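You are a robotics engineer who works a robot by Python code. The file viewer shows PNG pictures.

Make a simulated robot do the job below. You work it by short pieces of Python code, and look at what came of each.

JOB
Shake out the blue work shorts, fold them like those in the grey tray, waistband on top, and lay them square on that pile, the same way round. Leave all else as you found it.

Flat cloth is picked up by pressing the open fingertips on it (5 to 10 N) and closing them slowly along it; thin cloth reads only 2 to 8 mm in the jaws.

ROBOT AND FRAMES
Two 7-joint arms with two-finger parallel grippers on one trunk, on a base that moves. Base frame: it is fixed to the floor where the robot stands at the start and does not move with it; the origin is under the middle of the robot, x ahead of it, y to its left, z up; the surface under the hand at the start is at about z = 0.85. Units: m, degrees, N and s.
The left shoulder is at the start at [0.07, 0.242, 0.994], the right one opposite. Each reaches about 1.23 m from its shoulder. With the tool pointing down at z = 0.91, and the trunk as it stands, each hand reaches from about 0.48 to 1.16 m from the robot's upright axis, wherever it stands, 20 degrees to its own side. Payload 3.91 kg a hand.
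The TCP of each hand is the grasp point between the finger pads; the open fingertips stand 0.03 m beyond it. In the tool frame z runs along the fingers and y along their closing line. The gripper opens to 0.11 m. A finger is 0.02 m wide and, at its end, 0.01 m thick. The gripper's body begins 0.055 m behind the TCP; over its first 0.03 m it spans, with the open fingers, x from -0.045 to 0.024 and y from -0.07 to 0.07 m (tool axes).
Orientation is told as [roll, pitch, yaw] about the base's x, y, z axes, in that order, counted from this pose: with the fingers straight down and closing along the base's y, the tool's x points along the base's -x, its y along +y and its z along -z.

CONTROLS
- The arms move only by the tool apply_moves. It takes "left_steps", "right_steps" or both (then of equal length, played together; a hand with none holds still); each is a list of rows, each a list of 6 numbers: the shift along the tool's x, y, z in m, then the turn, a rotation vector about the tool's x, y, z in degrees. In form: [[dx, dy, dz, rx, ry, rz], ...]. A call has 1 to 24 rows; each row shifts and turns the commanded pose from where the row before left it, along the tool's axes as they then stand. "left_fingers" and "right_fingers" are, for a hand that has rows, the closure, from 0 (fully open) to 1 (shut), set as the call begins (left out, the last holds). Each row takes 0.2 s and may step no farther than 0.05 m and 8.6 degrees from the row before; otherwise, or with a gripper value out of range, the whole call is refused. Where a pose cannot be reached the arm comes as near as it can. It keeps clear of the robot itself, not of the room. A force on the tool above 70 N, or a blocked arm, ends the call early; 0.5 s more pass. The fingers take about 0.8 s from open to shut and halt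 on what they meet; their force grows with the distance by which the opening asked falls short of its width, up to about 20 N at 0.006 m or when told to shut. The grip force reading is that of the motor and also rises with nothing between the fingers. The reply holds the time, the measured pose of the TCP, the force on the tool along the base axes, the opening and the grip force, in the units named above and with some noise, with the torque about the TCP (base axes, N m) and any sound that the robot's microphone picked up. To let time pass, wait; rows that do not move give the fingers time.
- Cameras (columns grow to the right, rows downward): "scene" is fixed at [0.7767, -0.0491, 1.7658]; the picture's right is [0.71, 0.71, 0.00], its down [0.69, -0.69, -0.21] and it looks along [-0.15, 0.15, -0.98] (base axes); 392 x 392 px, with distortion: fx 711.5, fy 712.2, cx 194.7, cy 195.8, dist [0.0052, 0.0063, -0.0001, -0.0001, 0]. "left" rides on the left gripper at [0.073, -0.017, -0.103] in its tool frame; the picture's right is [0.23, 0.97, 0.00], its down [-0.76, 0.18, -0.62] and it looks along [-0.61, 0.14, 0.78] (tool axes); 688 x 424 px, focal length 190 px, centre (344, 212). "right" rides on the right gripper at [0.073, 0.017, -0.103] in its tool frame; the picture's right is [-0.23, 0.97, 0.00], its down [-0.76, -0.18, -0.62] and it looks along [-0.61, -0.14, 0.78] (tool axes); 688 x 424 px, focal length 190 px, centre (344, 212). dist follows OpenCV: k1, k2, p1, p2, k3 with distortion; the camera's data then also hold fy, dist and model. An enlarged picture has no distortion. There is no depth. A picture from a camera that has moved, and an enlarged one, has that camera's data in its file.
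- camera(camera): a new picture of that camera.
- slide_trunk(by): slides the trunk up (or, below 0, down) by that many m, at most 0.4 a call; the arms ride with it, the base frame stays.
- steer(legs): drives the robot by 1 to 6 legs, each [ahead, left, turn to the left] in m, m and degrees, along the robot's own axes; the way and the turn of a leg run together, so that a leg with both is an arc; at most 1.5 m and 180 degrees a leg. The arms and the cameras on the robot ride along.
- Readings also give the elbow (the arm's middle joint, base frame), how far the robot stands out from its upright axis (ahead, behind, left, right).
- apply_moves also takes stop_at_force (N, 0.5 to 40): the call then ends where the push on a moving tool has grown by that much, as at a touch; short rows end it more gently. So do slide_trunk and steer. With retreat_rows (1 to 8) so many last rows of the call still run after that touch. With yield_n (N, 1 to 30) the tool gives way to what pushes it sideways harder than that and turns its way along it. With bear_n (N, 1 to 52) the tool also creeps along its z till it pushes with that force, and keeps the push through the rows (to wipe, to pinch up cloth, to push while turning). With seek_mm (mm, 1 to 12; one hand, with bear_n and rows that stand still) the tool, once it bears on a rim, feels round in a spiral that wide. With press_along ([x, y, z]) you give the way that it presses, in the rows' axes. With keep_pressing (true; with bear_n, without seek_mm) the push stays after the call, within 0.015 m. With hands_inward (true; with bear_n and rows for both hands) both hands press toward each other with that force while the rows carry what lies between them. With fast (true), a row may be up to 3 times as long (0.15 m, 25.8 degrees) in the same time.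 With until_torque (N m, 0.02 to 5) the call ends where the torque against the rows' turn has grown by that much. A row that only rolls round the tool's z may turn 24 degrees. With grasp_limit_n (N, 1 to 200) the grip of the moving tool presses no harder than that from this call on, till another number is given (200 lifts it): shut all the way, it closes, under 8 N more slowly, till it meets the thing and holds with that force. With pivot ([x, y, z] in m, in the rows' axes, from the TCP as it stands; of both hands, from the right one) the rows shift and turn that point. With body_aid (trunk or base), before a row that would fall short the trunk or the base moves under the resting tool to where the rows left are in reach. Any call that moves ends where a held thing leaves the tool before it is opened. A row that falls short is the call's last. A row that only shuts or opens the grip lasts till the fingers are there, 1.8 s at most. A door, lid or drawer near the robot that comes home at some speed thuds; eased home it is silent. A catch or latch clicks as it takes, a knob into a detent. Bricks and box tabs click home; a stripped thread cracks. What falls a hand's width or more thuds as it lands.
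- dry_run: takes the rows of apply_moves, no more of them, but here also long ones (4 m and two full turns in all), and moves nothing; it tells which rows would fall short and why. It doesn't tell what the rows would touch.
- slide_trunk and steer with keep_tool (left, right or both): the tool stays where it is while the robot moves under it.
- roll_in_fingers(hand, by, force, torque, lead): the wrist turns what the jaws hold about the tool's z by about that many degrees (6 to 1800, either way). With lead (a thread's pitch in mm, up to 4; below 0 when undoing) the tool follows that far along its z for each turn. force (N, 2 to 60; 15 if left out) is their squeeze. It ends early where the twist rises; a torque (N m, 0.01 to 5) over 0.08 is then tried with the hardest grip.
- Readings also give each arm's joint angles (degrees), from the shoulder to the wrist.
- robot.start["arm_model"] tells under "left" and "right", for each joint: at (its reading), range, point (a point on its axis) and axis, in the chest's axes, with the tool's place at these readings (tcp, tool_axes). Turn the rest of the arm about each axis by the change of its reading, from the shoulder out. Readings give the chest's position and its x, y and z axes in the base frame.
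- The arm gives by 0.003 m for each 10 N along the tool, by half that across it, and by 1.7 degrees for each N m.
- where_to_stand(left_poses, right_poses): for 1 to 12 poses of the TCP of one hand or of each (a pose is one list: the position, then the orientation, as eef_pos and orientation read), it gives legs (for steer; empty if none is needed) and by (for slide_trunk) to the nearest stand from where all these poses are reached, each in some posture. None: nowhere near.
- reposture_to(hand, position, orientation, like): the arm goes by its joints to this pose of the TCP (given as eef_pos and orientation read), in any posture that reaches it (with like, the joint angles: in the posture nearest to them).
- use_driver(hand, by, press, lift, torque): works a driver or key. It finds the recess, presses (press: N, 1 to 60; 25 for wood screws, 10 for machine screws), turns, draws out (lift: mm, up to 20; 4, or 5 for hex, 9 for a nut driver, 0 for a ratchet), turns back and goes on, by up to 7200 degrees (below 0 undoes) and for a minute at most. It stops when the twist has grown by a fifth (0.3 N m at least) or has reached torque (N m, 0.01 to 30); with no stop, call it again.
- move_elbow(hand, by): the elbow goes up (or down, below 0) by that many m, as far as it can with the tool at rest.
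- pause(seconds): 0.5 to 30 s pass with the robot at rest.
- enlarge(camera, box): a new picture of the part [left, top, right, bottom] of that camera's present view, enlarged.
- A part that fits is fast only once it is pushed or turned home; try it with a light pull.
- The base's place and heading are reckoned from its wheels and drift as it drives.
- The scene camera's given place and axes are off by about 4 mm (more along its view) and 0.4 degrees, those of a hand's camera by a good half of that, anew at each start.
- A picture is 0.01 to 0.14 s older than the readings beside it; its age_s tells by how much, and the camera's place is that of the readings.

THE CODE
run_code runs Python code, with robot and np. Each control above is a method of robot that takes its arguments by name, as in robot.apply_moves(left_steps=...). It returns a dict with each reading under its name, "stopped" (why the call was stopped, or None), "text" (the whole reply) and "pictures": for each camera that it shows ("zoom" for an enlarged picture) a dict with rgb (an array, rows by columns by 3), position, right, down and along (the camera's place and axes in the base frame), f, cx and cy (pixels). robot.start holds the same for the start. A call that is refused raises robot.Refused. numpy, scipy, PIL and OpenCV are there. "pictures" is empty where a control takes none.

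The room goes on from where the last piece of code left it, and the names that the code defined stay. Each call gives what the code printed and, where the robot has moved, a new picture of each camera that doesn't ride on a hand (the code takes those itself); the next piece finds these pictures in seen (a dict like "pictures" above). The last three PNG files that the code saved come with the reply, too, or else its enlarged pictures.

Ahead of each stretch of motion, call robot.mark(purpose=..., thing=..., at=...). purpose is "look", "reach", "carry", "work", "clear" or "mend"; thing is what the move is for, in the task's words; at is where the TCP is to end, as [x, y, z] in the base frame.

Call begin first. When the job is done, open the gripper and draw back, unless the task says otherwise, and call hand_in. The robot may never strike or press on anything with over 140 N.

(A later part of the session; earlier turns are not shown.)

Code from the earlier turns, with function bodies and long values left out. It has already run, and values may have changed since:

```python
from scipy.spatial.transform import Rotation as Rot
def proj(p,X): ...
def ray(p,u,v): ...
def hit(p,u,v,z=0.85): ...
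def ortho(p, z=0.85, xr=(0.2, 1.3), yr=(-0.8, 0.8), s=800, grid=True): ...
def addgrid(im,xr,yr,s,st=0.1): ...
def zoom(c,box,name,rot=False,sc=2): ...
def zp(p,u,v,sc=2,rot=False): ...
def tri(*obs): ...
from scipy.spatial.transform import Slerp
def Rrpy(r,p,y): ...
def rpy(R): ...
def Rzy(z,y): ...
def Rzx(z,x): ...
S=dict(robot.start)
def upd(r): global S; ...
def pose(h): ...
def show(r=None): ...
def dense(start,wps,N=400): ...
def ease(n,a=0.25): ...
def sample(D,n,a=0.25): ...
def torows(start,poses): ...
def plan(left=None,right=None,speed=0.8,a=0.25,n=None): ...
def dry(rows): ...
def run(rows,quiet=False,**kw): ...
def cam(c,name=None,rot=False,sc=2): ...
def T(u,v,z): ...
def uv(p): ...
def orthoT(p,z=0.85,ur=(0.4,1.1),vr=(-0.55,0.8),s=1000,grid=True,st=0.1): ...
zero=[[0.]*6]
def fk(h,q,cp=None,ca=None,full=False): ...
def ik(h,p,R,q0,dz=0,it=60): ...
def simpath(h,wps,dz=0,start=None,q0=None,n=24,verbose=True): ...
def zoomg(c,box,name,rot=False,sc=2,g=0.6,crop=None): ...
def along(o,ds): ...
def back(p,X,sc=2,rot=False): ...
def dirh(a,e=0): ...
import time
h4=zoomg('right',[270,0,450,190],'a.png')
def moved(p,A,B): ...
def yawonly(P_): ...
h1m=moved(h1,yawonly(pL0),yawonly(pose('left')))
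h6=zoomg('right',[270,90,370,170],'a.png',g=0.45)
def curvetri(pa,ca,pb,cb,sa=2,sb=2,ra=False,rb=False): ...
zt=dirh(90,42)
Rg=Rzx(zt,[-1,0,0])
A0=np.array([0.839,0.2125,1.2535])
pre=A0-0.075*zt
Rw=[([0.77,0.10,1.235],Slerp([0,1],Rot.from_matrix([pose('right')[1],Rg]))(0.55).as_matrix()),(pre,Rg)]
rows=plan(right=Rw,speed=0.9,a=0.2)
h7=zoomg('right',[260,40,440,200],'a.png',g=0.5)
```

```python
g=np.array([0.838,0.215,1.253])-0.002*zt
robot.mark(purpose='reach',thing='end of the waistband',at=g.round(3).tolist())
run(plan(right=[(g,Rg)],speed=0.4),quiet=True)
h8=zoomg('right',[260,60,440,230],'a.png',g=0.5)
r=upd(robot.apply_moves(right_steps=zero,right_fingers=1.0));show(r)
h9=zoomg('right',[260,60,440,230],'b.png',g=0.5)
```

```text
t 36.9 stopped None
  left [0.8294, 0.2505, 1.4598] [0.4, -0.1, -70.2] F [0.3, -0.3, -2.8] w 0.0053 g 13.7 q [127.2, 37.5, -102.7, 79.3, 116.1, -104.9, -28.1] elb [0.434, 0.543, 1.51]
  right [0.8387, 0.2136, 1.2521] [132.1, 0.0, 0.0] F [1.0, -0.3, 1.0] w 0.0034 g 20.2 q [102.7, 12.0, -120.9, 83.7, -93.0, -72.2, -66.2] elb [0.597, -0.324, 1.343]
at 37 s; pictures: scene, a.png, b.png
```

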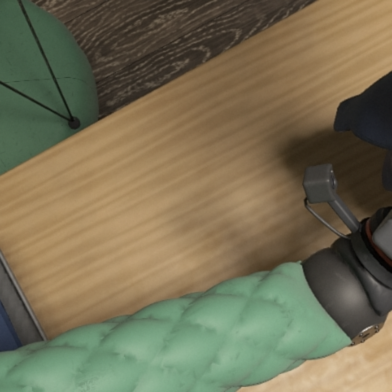

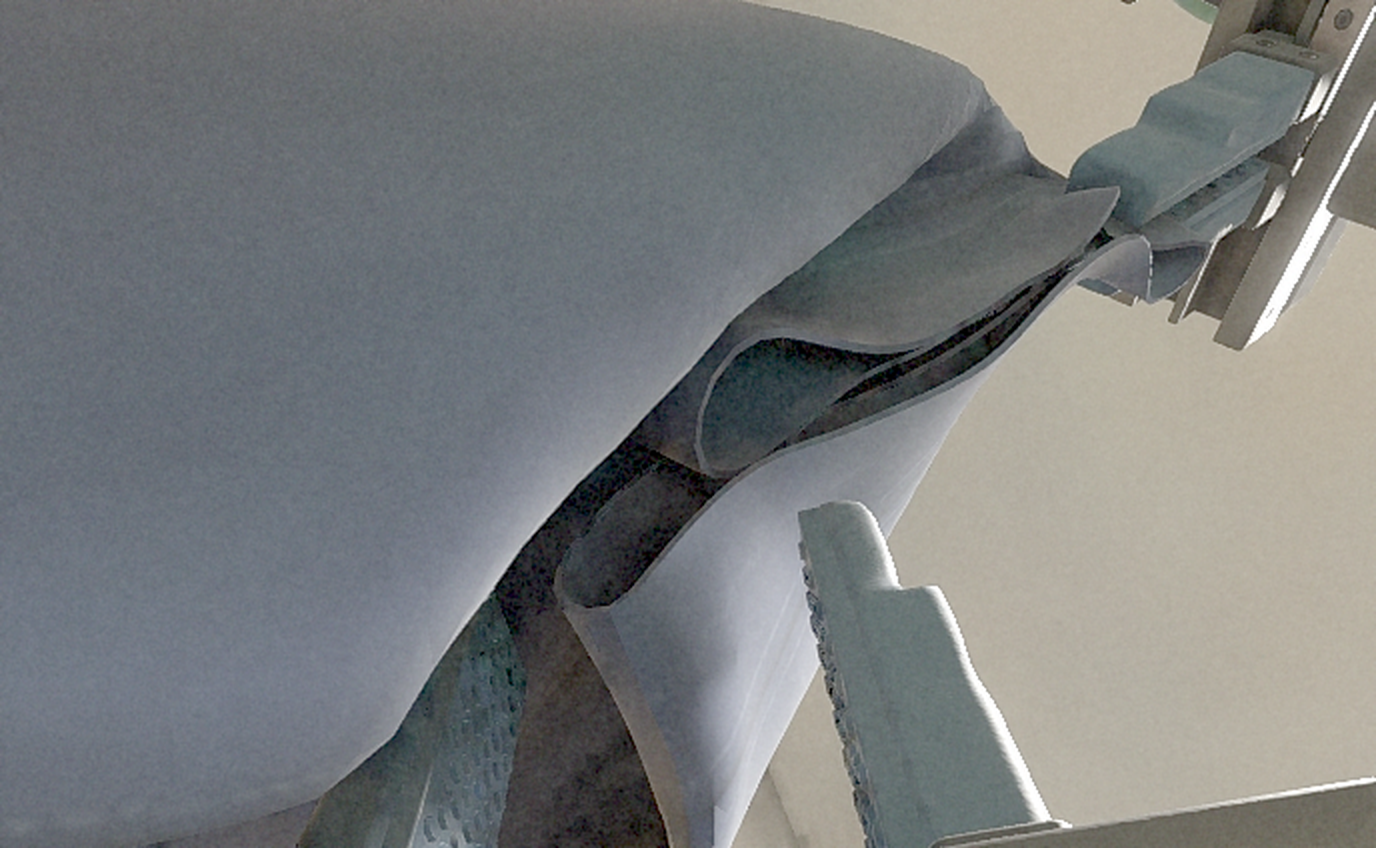

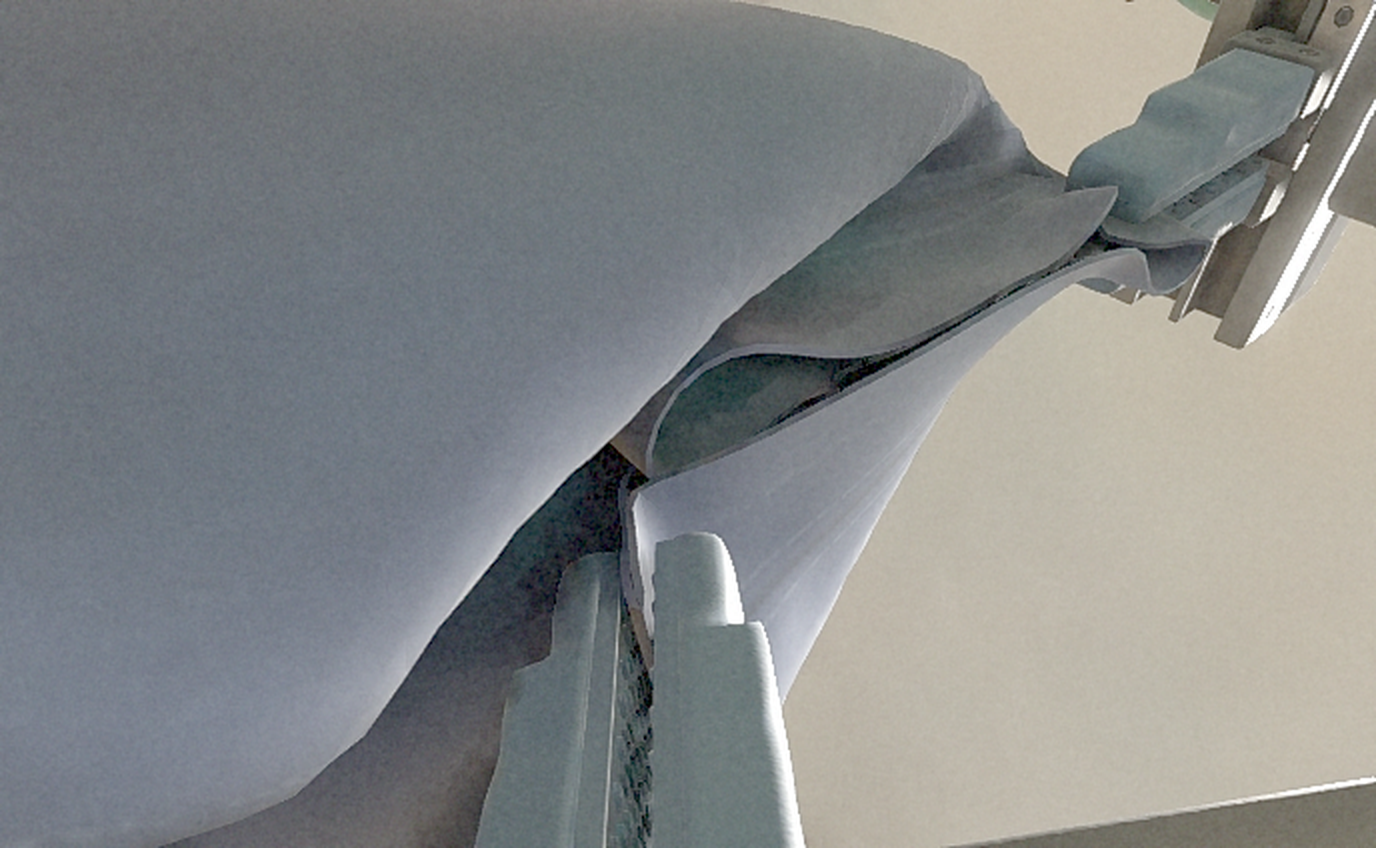

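```python
def Rin(head,pitch,camup=True):
    z=dirh(head,pitch); x=dirh(head,pitch+90)
    return Rzx(z,x if camup else -x)
def mid(Ra,Rb,t=0.5): return Slerp([0,1],Rot.from_matrix([Ra,Rb]))(t).as_matrix()
RR=Rin(90,-50); RLh=Rin(-85,-50,False)
Rw=[([0.815,0.175,1.35],mid(pose('right')[1],RR)),([0.79,0.185,1.49],RR)]
Lw=[([0.825,0.315,1.455],mid(pose('left')[1],RLh)),([0.81,0.36,1.41],RLh)]
simpath('right',Rw);simpath('left',Lw)
rows=plan(left=Lw,right=Rw,speed=0.9,a=0.2);dry(rows)
def tips(rows,off=0.02):
    out={}
    for k,v in rows.items():
        h=k[:-6];p,R=pose(h);ps=[]
        for r in v:
            p=p+R@np.array(r[:3]);R=R@Rot.from_rotvec(r[3:],degrees=True).as_matrix();ps.append(p+off*R[:,2])
        out[h]=np.array(ps)
    return out
t=tips(rows);print(np.linalg.norm(t['left']-t['right'],axis=1).round(3))
```

```text
right err 0.0000 worst 0.0003 [ 150.   -1. -145.   75. -159.  -60.  111.] elb [ 0.38 -0.21  1.69] wr [0.79 0.06 1.64]
left err 0.0000 worst 0.0001 [110.  57. -85.  84. 131. -88. -50.] elb [0.38 0.68 1.36] wr [0.8  0.48 1.56]
n 20 every row is in reach
[0.175 0.173 0.169 0.164 0.16  0.156 0.153 0.15  0.147 0.144 0.141 0.139
 0.137 0.138 0.142 0.149 0.157 0.164 0.169 0.171]
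at 39 s; pictures: scene
```

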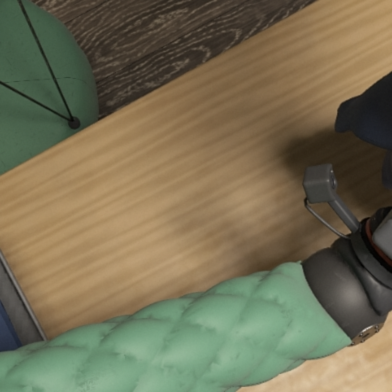

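```python
q0=np.array(S['right_joint angles'])
RR=Rin(80,-55)
qT,e,pts=ik('right',np.array([0.79,0.19,1.49]),RR,[120,20,-115,85,-20,70,-40]);print(qT.round(0),e,pts[3].round(2),pts[5].round(2))
for t in np.linspace(0,1,11):
    q=q0+(qT-q0)*t;p,R,pts,_=fk('right',q,full=True);z=R[:,2];f=pts[5]-pts[3];f/=np.linalg.norm(f)
    print(round(t,1),p.round(3),'head %.0f pitch %.0f'%(np.degrees(np.arctan2(z[1],z[0])),np.degrees(np.arcsin(z[2]))),'x',R[:,0].round(2),'fore',f.round(2),q.round(0))
r=robot.dry_run(**rows);print({k:v for k,v in r.items() if k!='pictures'})
```

```text
[ 135.   11. -114.   76.  -28.   59.  -29.] 4.502728450015502e-05 [ 0.47 -0.31  1.61] [0.77 0.08 1.65]
0.0 [0.829 0.213 1.261] head 90 pitch 42 x [-1.    0.   -0.01] fore [ 0.46  0.79 -0.42] [ 103.   12. -121.   84.  -93.  -72.  -66.]
0.1 [0.868 0.23  1.288] head 80 pitch 33 x [-0.99  0.09  0.13] fore [ 0.49  0.79 -0.38] [ 106.   12. -120.   83.  -87.  -59.  -62.]
0.2 [0.901 0.24  1.311] head 72 pitch 24 x [-0.94  0.19  0.27] fore [ 0.52  0.79 -0.33] [ 109.   12. -119.   82.  -80.  -46.  -59.]
0.3 [0.926 0.244 1.332] head 65 pitch 14 x [-0.86  0.29  0.41] fore [ 0.54  0.79 -0.29] [ 112.   12. -119.   81.  -74.  -33.  -55.]
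0.4 [0.941 0.243 1.351] head 61 pitch 4 x [-0.75  0.39  0.53] fore [ 0.56  0.79 -0.24] [ 116.   12. -118.   81.  -67.  -20.  -51.]
0.5 [0.945 0.238 1.369] head 58 pitch -7 x [-0.61  0.48  0.63] fore [ 0.58  0.79 -0.19] [ 119.   12. -117.   80.  -61.   -6.  -48.]
0.6 [0.936 0.232 1.388] head 57 pitch -17 x [-0.45  0.56  0.7 ] fore [ 0.59  0.79 -0.14] [ 122.   12. -117.   79.  -54.    7.  -44.]
0.7 [0.915 0.223 1.408] head 58 pitch -28 x [-0.29  0.63  0.72] fore [ 0.6   0.79 -0.09] [ 125.   11. -116.   78.  -48.   20.  -40.]
0.8 [0.883 0.214 1.431] head 61 pitch -38 x [-0.12  0.69  0.71] fore [ 0.61  0.79 -0.04] [ 129.   11. -115.   77.  -41.   33.  -36.]
0.9 [0.841 0.203 1.458] head 68 pitch -47 x [0.03 0.75 0.66] fore [0.61 0.79 0.01] [ 132.   11. -115.   77.  -35.   46.  -33.]
1.0 [0.79 0.19 1.49] head 80 pitch -55 x [0.14 0.81 0.57] fore [0.61 0.79 0.07] [ 135.   11. -114.   76.  -28.   59.  -29.]
{'stopped': None, 'text': 'every row is in reach', 'every row is in reach': ''}
at 39 s; pictures: scene
```

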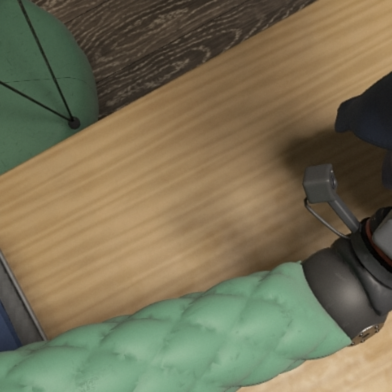

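```python
def jointlike(h,qT,pos_wps,n,a=0.2):
    q0=np.array(S[h+'_joint angles']);p0,R0_=pose(h)
    pf,Rf=fk(h,q0);off=p0-pf;dR=R0_@Rf.T
    D=dense((p0,R0_),[(p,None) for p in pos_wps]);ps=sample(D,n,a);e=ease(n,a);out=[]
    for (p,_),t in zip(ps,e):
        q=q0+(np.array(qT)-q0)*t
        for k in range(20):
            pp,RR_,pts,ax=fk(h,q,full=True);J=np.cross(ax,pp-pts).T[:,:4]
            q[:4]+=np.degrees(np.linalg.pinv(J)@(p-off-pp))
        out.append((p,dR@RR_))
    return out
n=21
psR=jointlike('right',qT,[[0.82,0.175,1.35],[0.79,0.19,1.49]],n)
rows=plan(left=Lw,n=n,a=0.2);rows['right_steps']=torows(pose('right'),psR)
print(np.linalg.norm(np.array(rows['right_steps'])[:,3:],axis=1).round(1))
q=S['right_joint angles']
for p,R in psR:
    q,e,pts=ik('right',p,R,q);print(q.round(0),end=' ')
t=tips(rows);print(np.linalg.norm(t['left']-t['right'],axis=1).round(3));dry(rows)
```

```text
[1.  3.1 5.1 6.9 8.1 7.8 7.6 7.4 7.3 7.2 7.1 7.1 7.2 7.2 7.2 7.3 7.3 6.1
 4.4 2.6 0.9]
[ 101.   12. -119.   83.  -94.  -70.  -65.] [ 101.   14. -118.   84.  -94.  -67.  -64.] [ 102.   16. -117.   87.  -92.  -61.  -63.] [ 104.   18. -116.   91.  -90.  -54.  -61.] [ 106.   21. -115.   94.  -86.  -46.  -59.] [ 108.   22. -114.   97.  -82.  -37.  -57.] [ 111.   24. -114.   99.  -77.  -29.  -56.] [ 114.   25. -113.  100.  -73.  -22.  -55.] [ 116.   25. -113.  101.  -67.  -14.  -54.] [ 120.   25. -114.  100.  -60.   -7.  -54.] [ 124.   24. -115.  100.  -55.   -1.  -52.] [ 127.   23. -116.   98.  -52.    6.  -48.] [ 129.   22. -115.   97.  -49.   13.  -45.] [ 131.   20. -115.   94.  -47.   21.  -41.] [ 132.   19. -114.   91.  -44.   29.  -38.] [ 132.   18. -113.   88.  -41.   38.  -35.] [ 133.   16. -112.   84.  -38.   46.  -32.] [ 133.   14. -111.   81.  -36.   52.  -30.] [ 132.   13.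 -110.   78.  -35.   57.  -28.] [ 132.   13. -109.   76.  -34.   60.  -27.] [ 132.   12. -109.   76.  -34.   61.  -26.] [0.175 0.172 0.167 0.161 0.155 0.15  0.147 0.143 0.14  0.137 0.135 0.134
 0.134 0.135 0.138 0.144 0.15  0.157 0.162 0.166 0.167]
n 21 every row is in reach
at 39 s; pictures: scene
```

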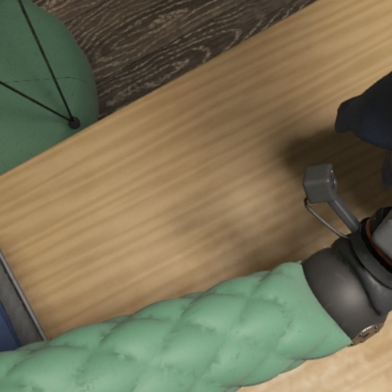

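```python
robot.mark(purpose='work',thing='blue work shorts (raise by the end of the waistband)',at=[0.79,0.19,1.49])
run(rows)
cam('right','r.png');cam('left','l.png',True)
```

```text
t 43.4 stopped None
  left [0.8094, 0.359, 1.4117] [-0.3, -40.3, -85.1] F [-0.8, -5.8, 1.2] w 0.0055 g 13.9 q [114.5, 57.1, -90.2, 85.0, 133.9, -86.0, -50.3] elb [0.366, 0.676, 1.378]
  right [0.7895, 0.192, 1.4882] [-0.3, 35.0, -99.3] F [0.5, 4.5, -3.6] w 0.0034 g 20.5 q [127.7, 14.3, -100.7, 77.0, -42.4, 64.3, -21.3] elb [0.496, -0.341, 1.564]
at 45 s; pictures: scene, r.png, l.png
```

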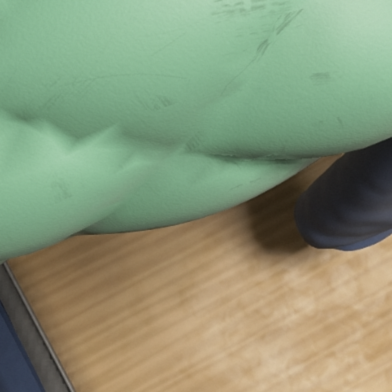

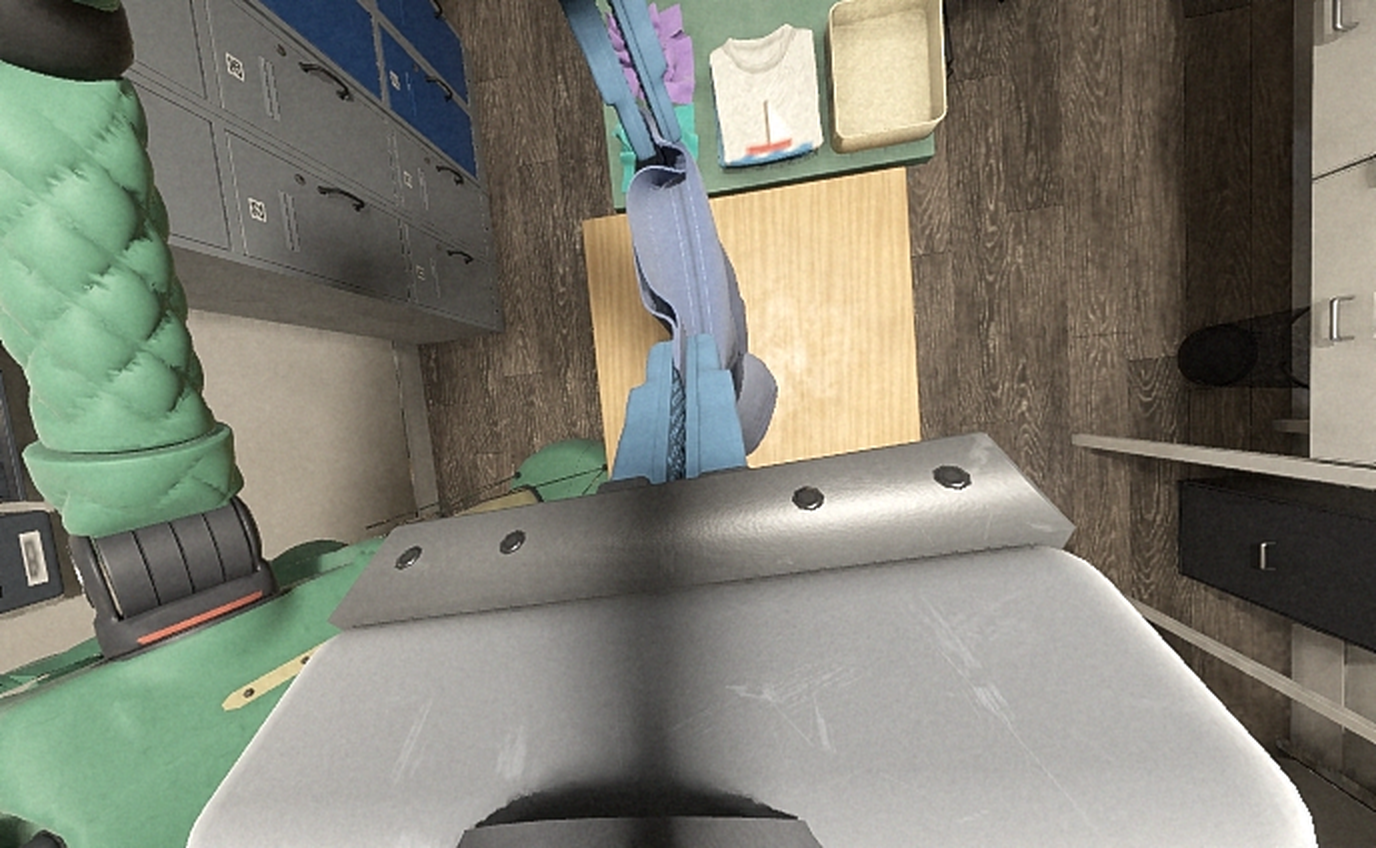

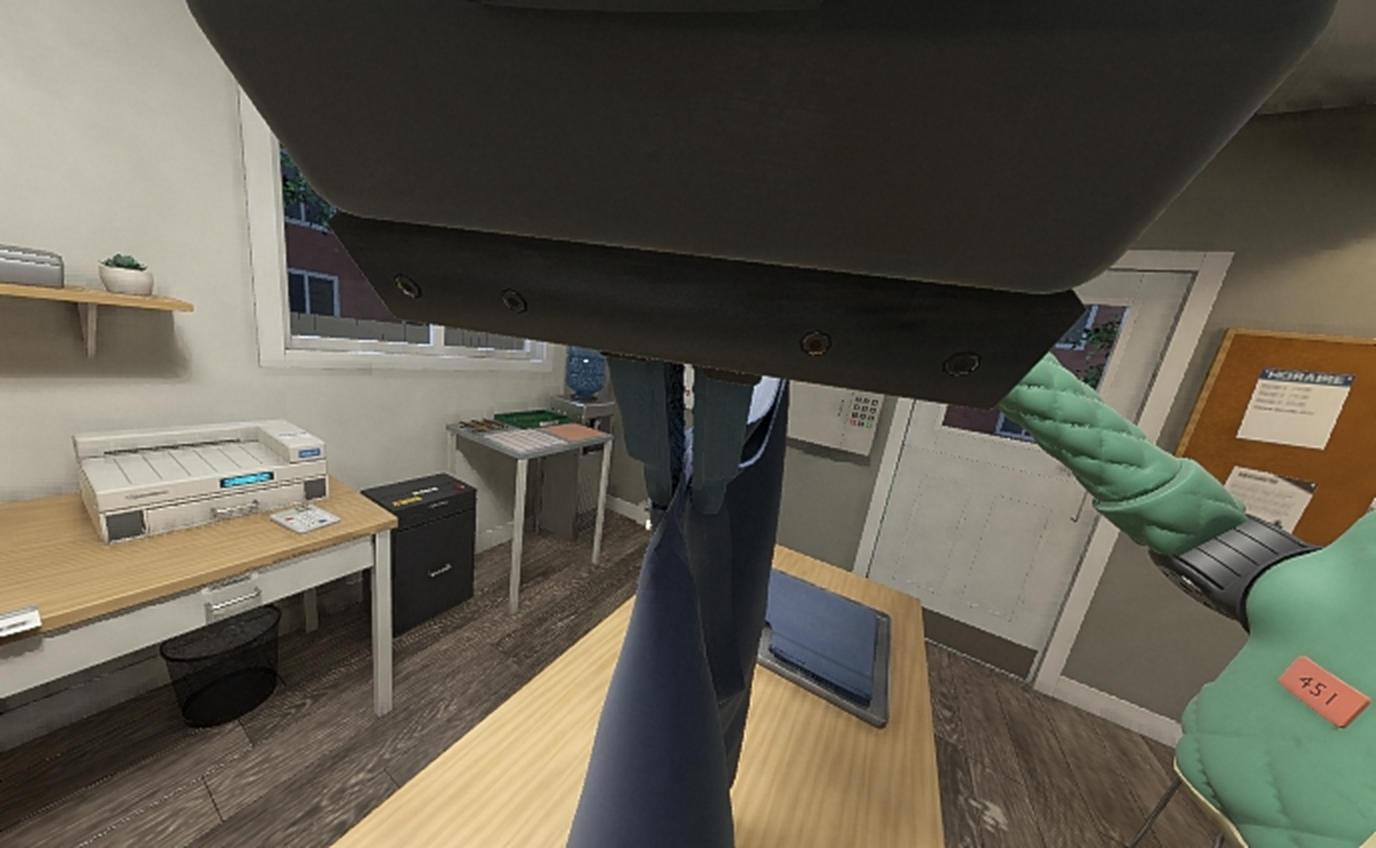

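```python
Lw=[([0.80,0.41,1.39],None),([0.735,0.47,1.12],Rin(-78,5,False))]
simpath('left',Lw)
rows=plan(left=Lw,speed=0.75)
rows['left_steps']=zero*2+rows['left_steps']
robot.mark(purpose='reach',thing='other end of the waistband',at=[0.735,0.47,1.12])
run(rows,left_fingers=0.5)
time.sleep(2)
cam('right','r.png');cam('left','l.png',True);k1=zoomg('left',[240,0,450,240],'a.png',rot=True)
```

```text
left err 0.0000 worst 0.0001 [ 21.  43.   6.  95. 132. -78. -62.] elb [0.24 0.62 0.89] wr [0.7  0.66 1.1 ]
t 50.6 stopped None
  left [0.7341, 0.4724, 1.119] [178.8, -85.5, 103.5] F [-0.2, -0.8, 0.4] w 0.0552 g 0.0 q [26.5, 69.1, -24.0, 96.4, 163.7, -63.0, -86.2] elb [0.1929, 0.742, 1.074]
  right [0.7899, 0.1903, 1.4889] [0.0, 34.8, -99.1] F [-0.2, -0.4, -1.6] w 0.0032 g 19.6 q [127.7, 14.4, -100.9, 76.9, -42.5, 64.5, -21.6] elb [0.496, -0.341, 1.565]
at 55 s; pictures: scene, r.png, l.png, a.png
```

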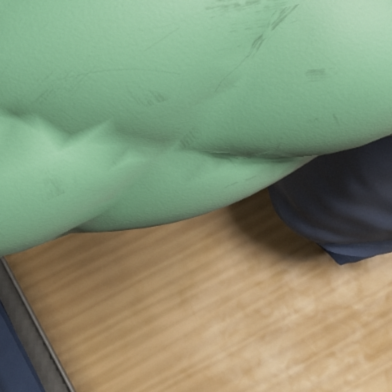

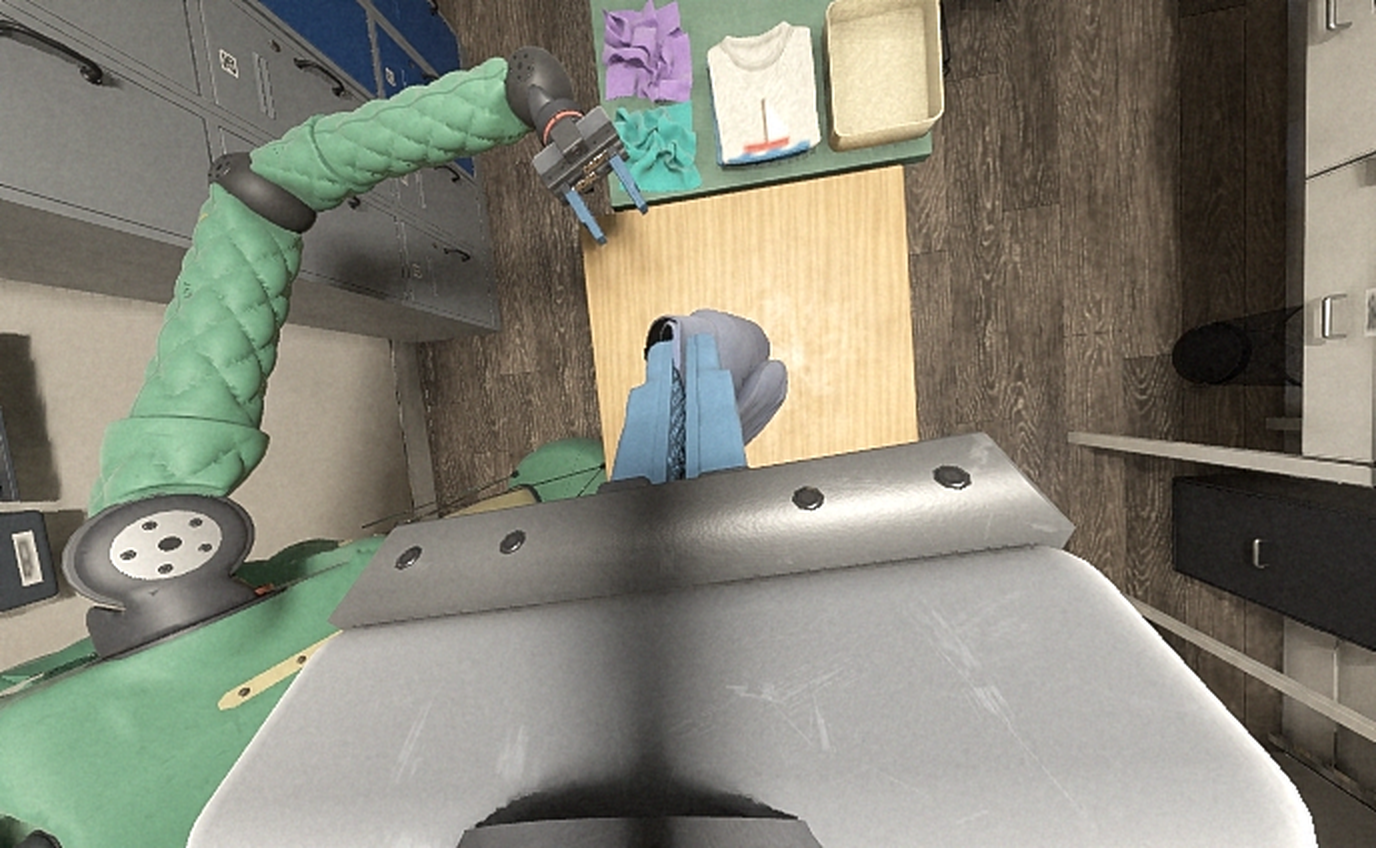

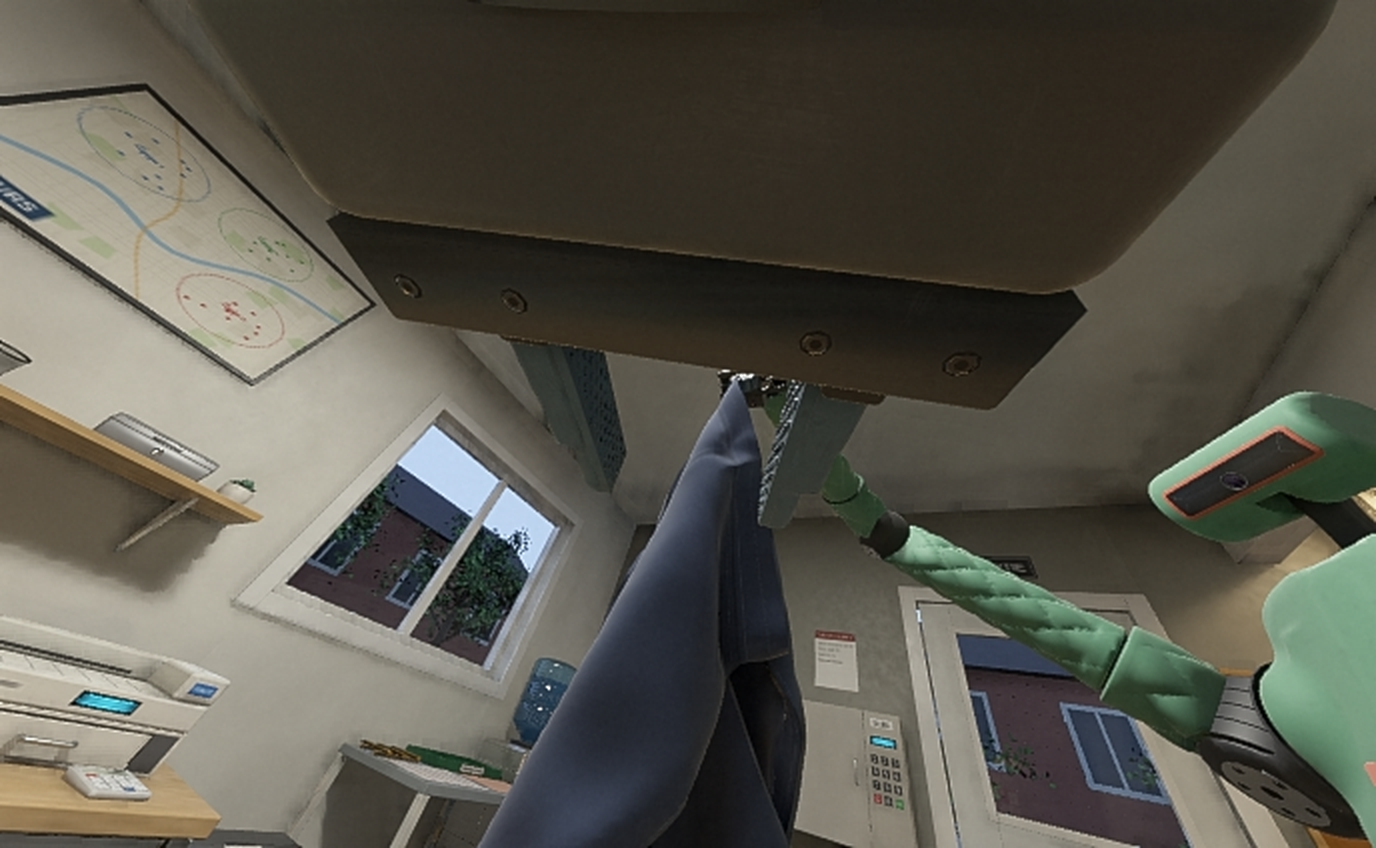

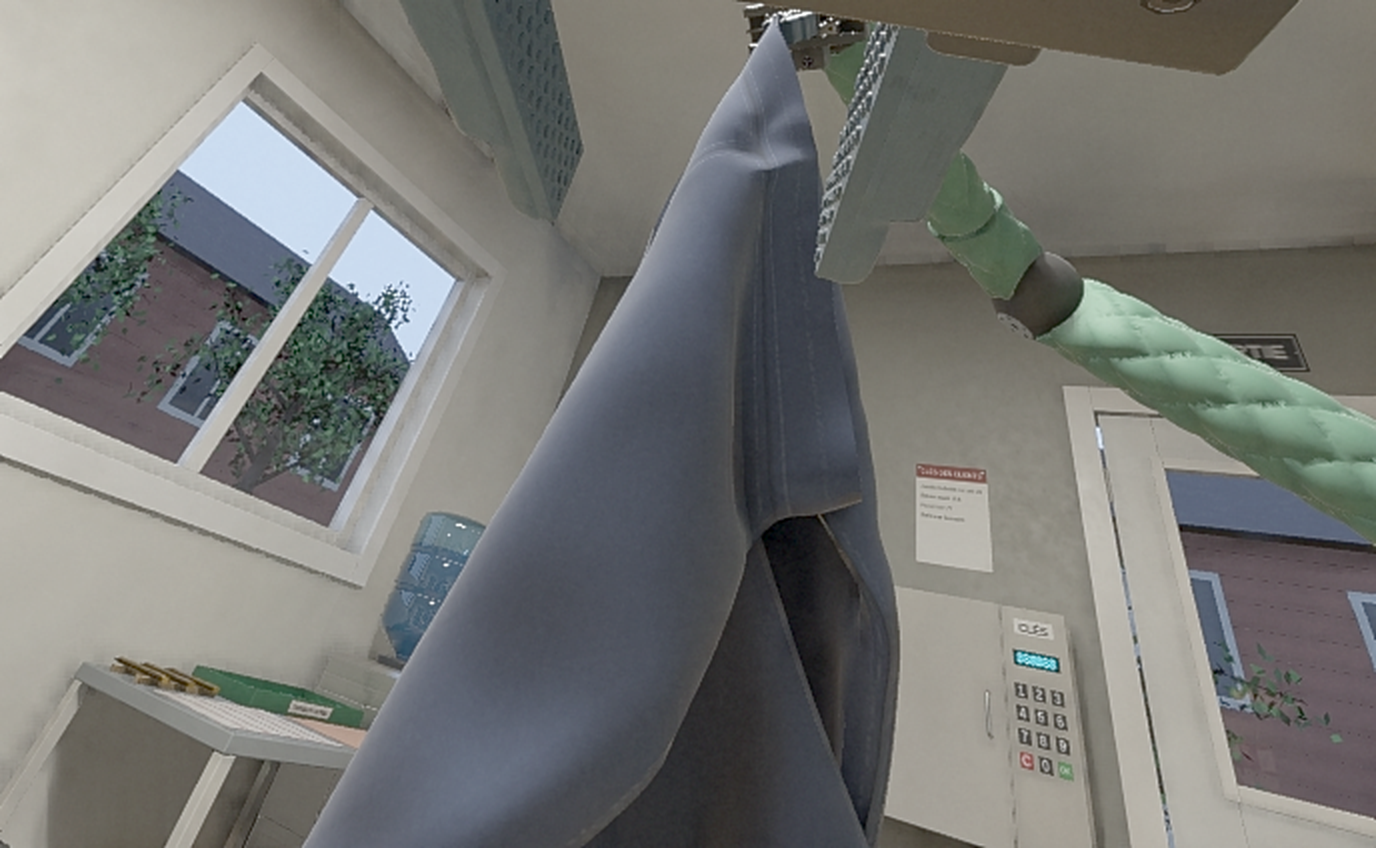

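```python
k2=zoomg('left',[260,50,360,140],'a.png',rot=True,g=0.45)
k3=zoomg('right',[300,140,410,230],'b.png',g=0.7)
pR0=pose('right');tipR=pR0[0]+0.02*pR0[1][:,2]
for nm,o in [('cornerB',zp(k1,861,502,2,True)),('seam end',zp(k1,778,518,2,True)),('centre',zp(k1,768,165,2,True))]:
    print(nm)
    ss=np.arange(0.32,0.48,0.02)
    for s,X in zip(ss,along(o,ss)):
        print('  %.2f'%s,X.round(3),'dist %.3f'%np.linalg.norm(X-tipR),back(k3,X))
```

```text
cornerB
  0.32 [0.707 0.253 1.118] dist 0.368 [405. 443.]
  0.34 [0.707 0.234 1.123] dist 0.361 [427. 507.]
  0.36 [0.708 0.214 1.128] dist 0.355 [448. 572.]
  0.38 [0.708 0.195 1.133] dist 0.350 [471. 638.]
  0.40 [0.709 0.175 1.138] dist 0.346 [493. 705.]
  0.42 [0.709 0.156 1.143] dist 0.343 [517. 774.]
  0.44 [0.71  0.137 1.148] dist 0.341 [540. 844.]
  0.46 [0.711 0.117 1.153] dist 0.341 [564. 915.]
seam end
  0.32 [0.738 0.253 1.106] dist 0.374 [516. 407.]
  0.34 [0.741 0.233 1.11 ] dist 0.367 [546. 467.]
  0.36 [0.743 0.214 1.115] dist 0.361 [575. 528.]
  0.38 [0.746 0.195 1.119] dist 0.357 [605. 591.]
  0.40 [0.749 0.175 1.123] dist 0.353 [636. 654.]
  0.42 [0.751 0.156 1.127] dist 0.350 [667. 719.]
  0.44 [0.754 0.136 1.132] dist 0.349 [698. 784.]
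  0.46 [0.756 0.117 1.136] dist 0.349 [730. 851.]
centre
  0.32 [0.754 0.317 1.235] dist 0.267 [382.  50.]
  0.34 [0.758 0.301 1.247] dist 0.249 [409.  98.]
  0.36 [0.761 0.286 1.259] dist 0.231 [438. 150.]
  0.38 [0.765 0.271 1.272] dist 0.214 [469. 206.]
  0.40 [0.769 0.255 1.284] dist 0.197 [502. 265.]
  0.42 [0.772 0.24  1.296] dist 0.181 [538. 329.]
  0.44 [0.776 0.225 1.309] dist 0.166 [577. 399.]
  0.46 [0.779 0.209 1.321] dist 0.152 [619. 474.]
at 55 s; pictures: a.png, b.png
```

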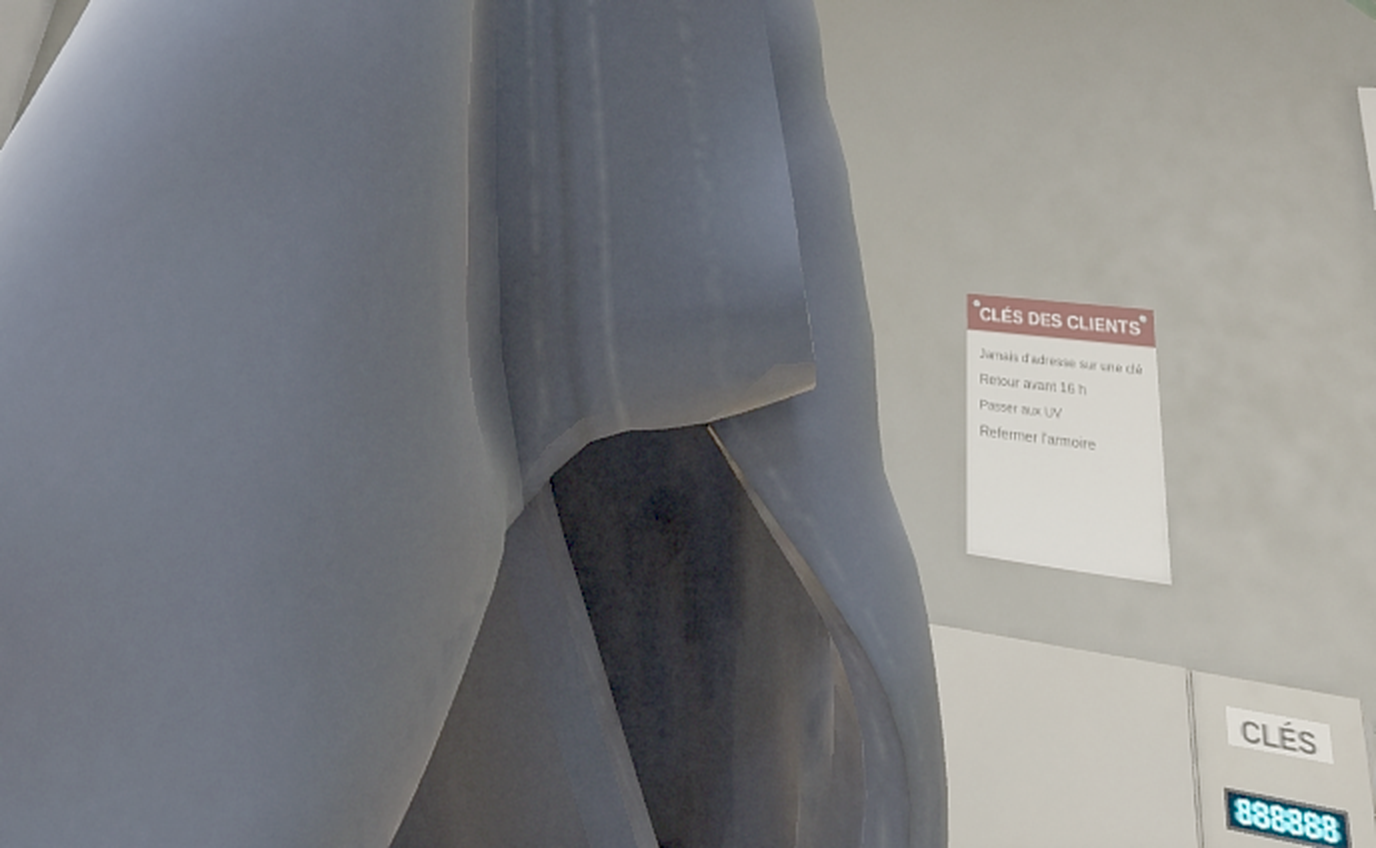

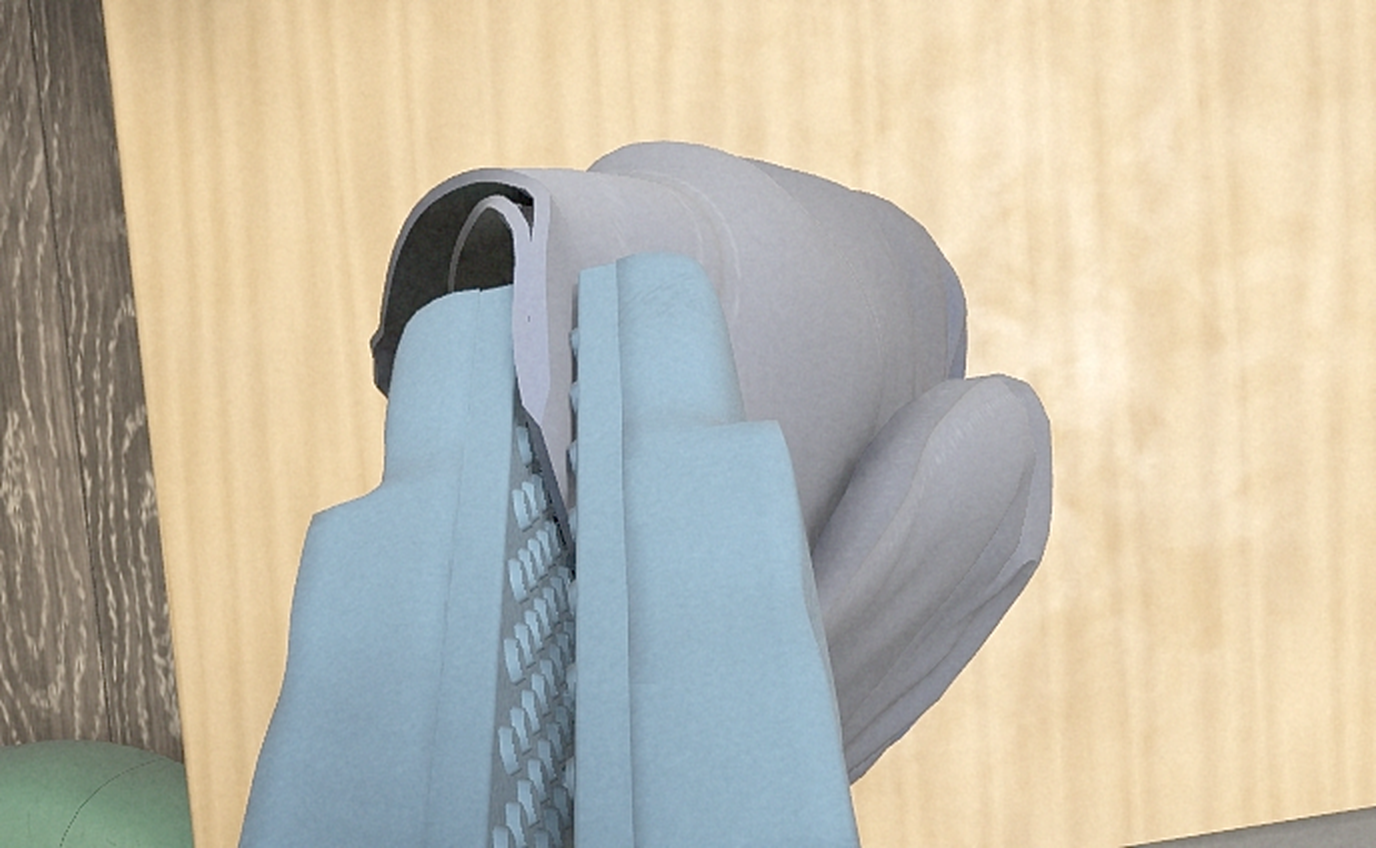

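```python
cB,e=tri(zp(k2,815,378,2,True),zp(k3,373,348));print(cB,e)
Rz=lambda a:Rot.from_euler('z',a,degrees=True).as_matrix()
ang=-35
pR1=np.array([0.80,0.19,1.50]);RR1=Rz(ang)@pR0[1]
cB1=pR1+Rz(ang)@(cB-pR0[0]);print(cB1)
zt=dirh(-42,15);preL=cB1-0.10*zt+[0,0,0.01]
Lw=[(preL,Rin(-42,15,False))];Rw=[(pR1,RR1)]
simpath('left',Lw);simpath('right',Rw)
rows=plan(left=Lw,right=Rw,speed=0.6);dry(rows)
```

```text
[0.7065 0.2818 1.1127] [0.0003 0.0003]
[0.78416496 0.31278869 1.1238    ]
left err 0.0000 worst 0.0003 [  4.  39.   7. 119. 109. -29. -53.] elb [0.14 0.59 0.83] wr [0.58 0.5  1.06]
right err 0.0000 worst 0.0000 [ 131.   13. -103.   80.  -62.   62.   21.] elb [ 0.48 -0.32  1.59] wr [0.72 0.11 1.66]
n 10 every row is in reach
at 55 s; pictures: scene
```

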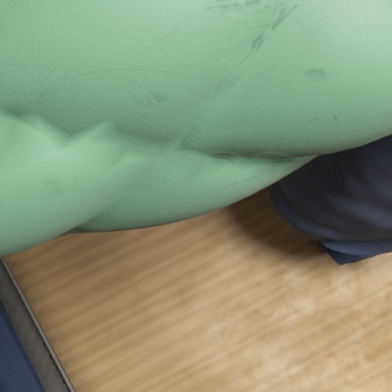

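```python
robot.mark(purpose='reach',thing='other end of the waistband',at=preL.round(3).tolist())
run(rows,left_fingers=0.55)
time.sleep(2)
cam('left','l.png',True);k4=zoomg('left',[260,20,430,200],'a.png',rot=True,g=0.5);k5=zoomg('right',[300,140,410,230],'b.png',g=0.7)
```

```text
t 58.5 stopped None
  left [0.7119, 0.3776, 1.1086] [-179.2, -74.7, 137.2] F [-0.5, -0.3, 1.4] w 0.0493 g 0.0 q [2.7, 53.0, -1.0, 119.9, 137.1, -16.2, -74.8] elb [0.122, 0.674, 0.921]
  right [0.7991, 0.1885, 1.5017] [0.0, 34.9, -134.5] F [-0.3, 0.1, -2.5] w 0.0034 g 20.1 q [140.3, 10.4, -115.4, 80.9, -48.7, 54.1, 15.6] elb [0.426, -0.307, 1.649]
at 60 s; pictures: scene, l.png, a.png, b.png
```

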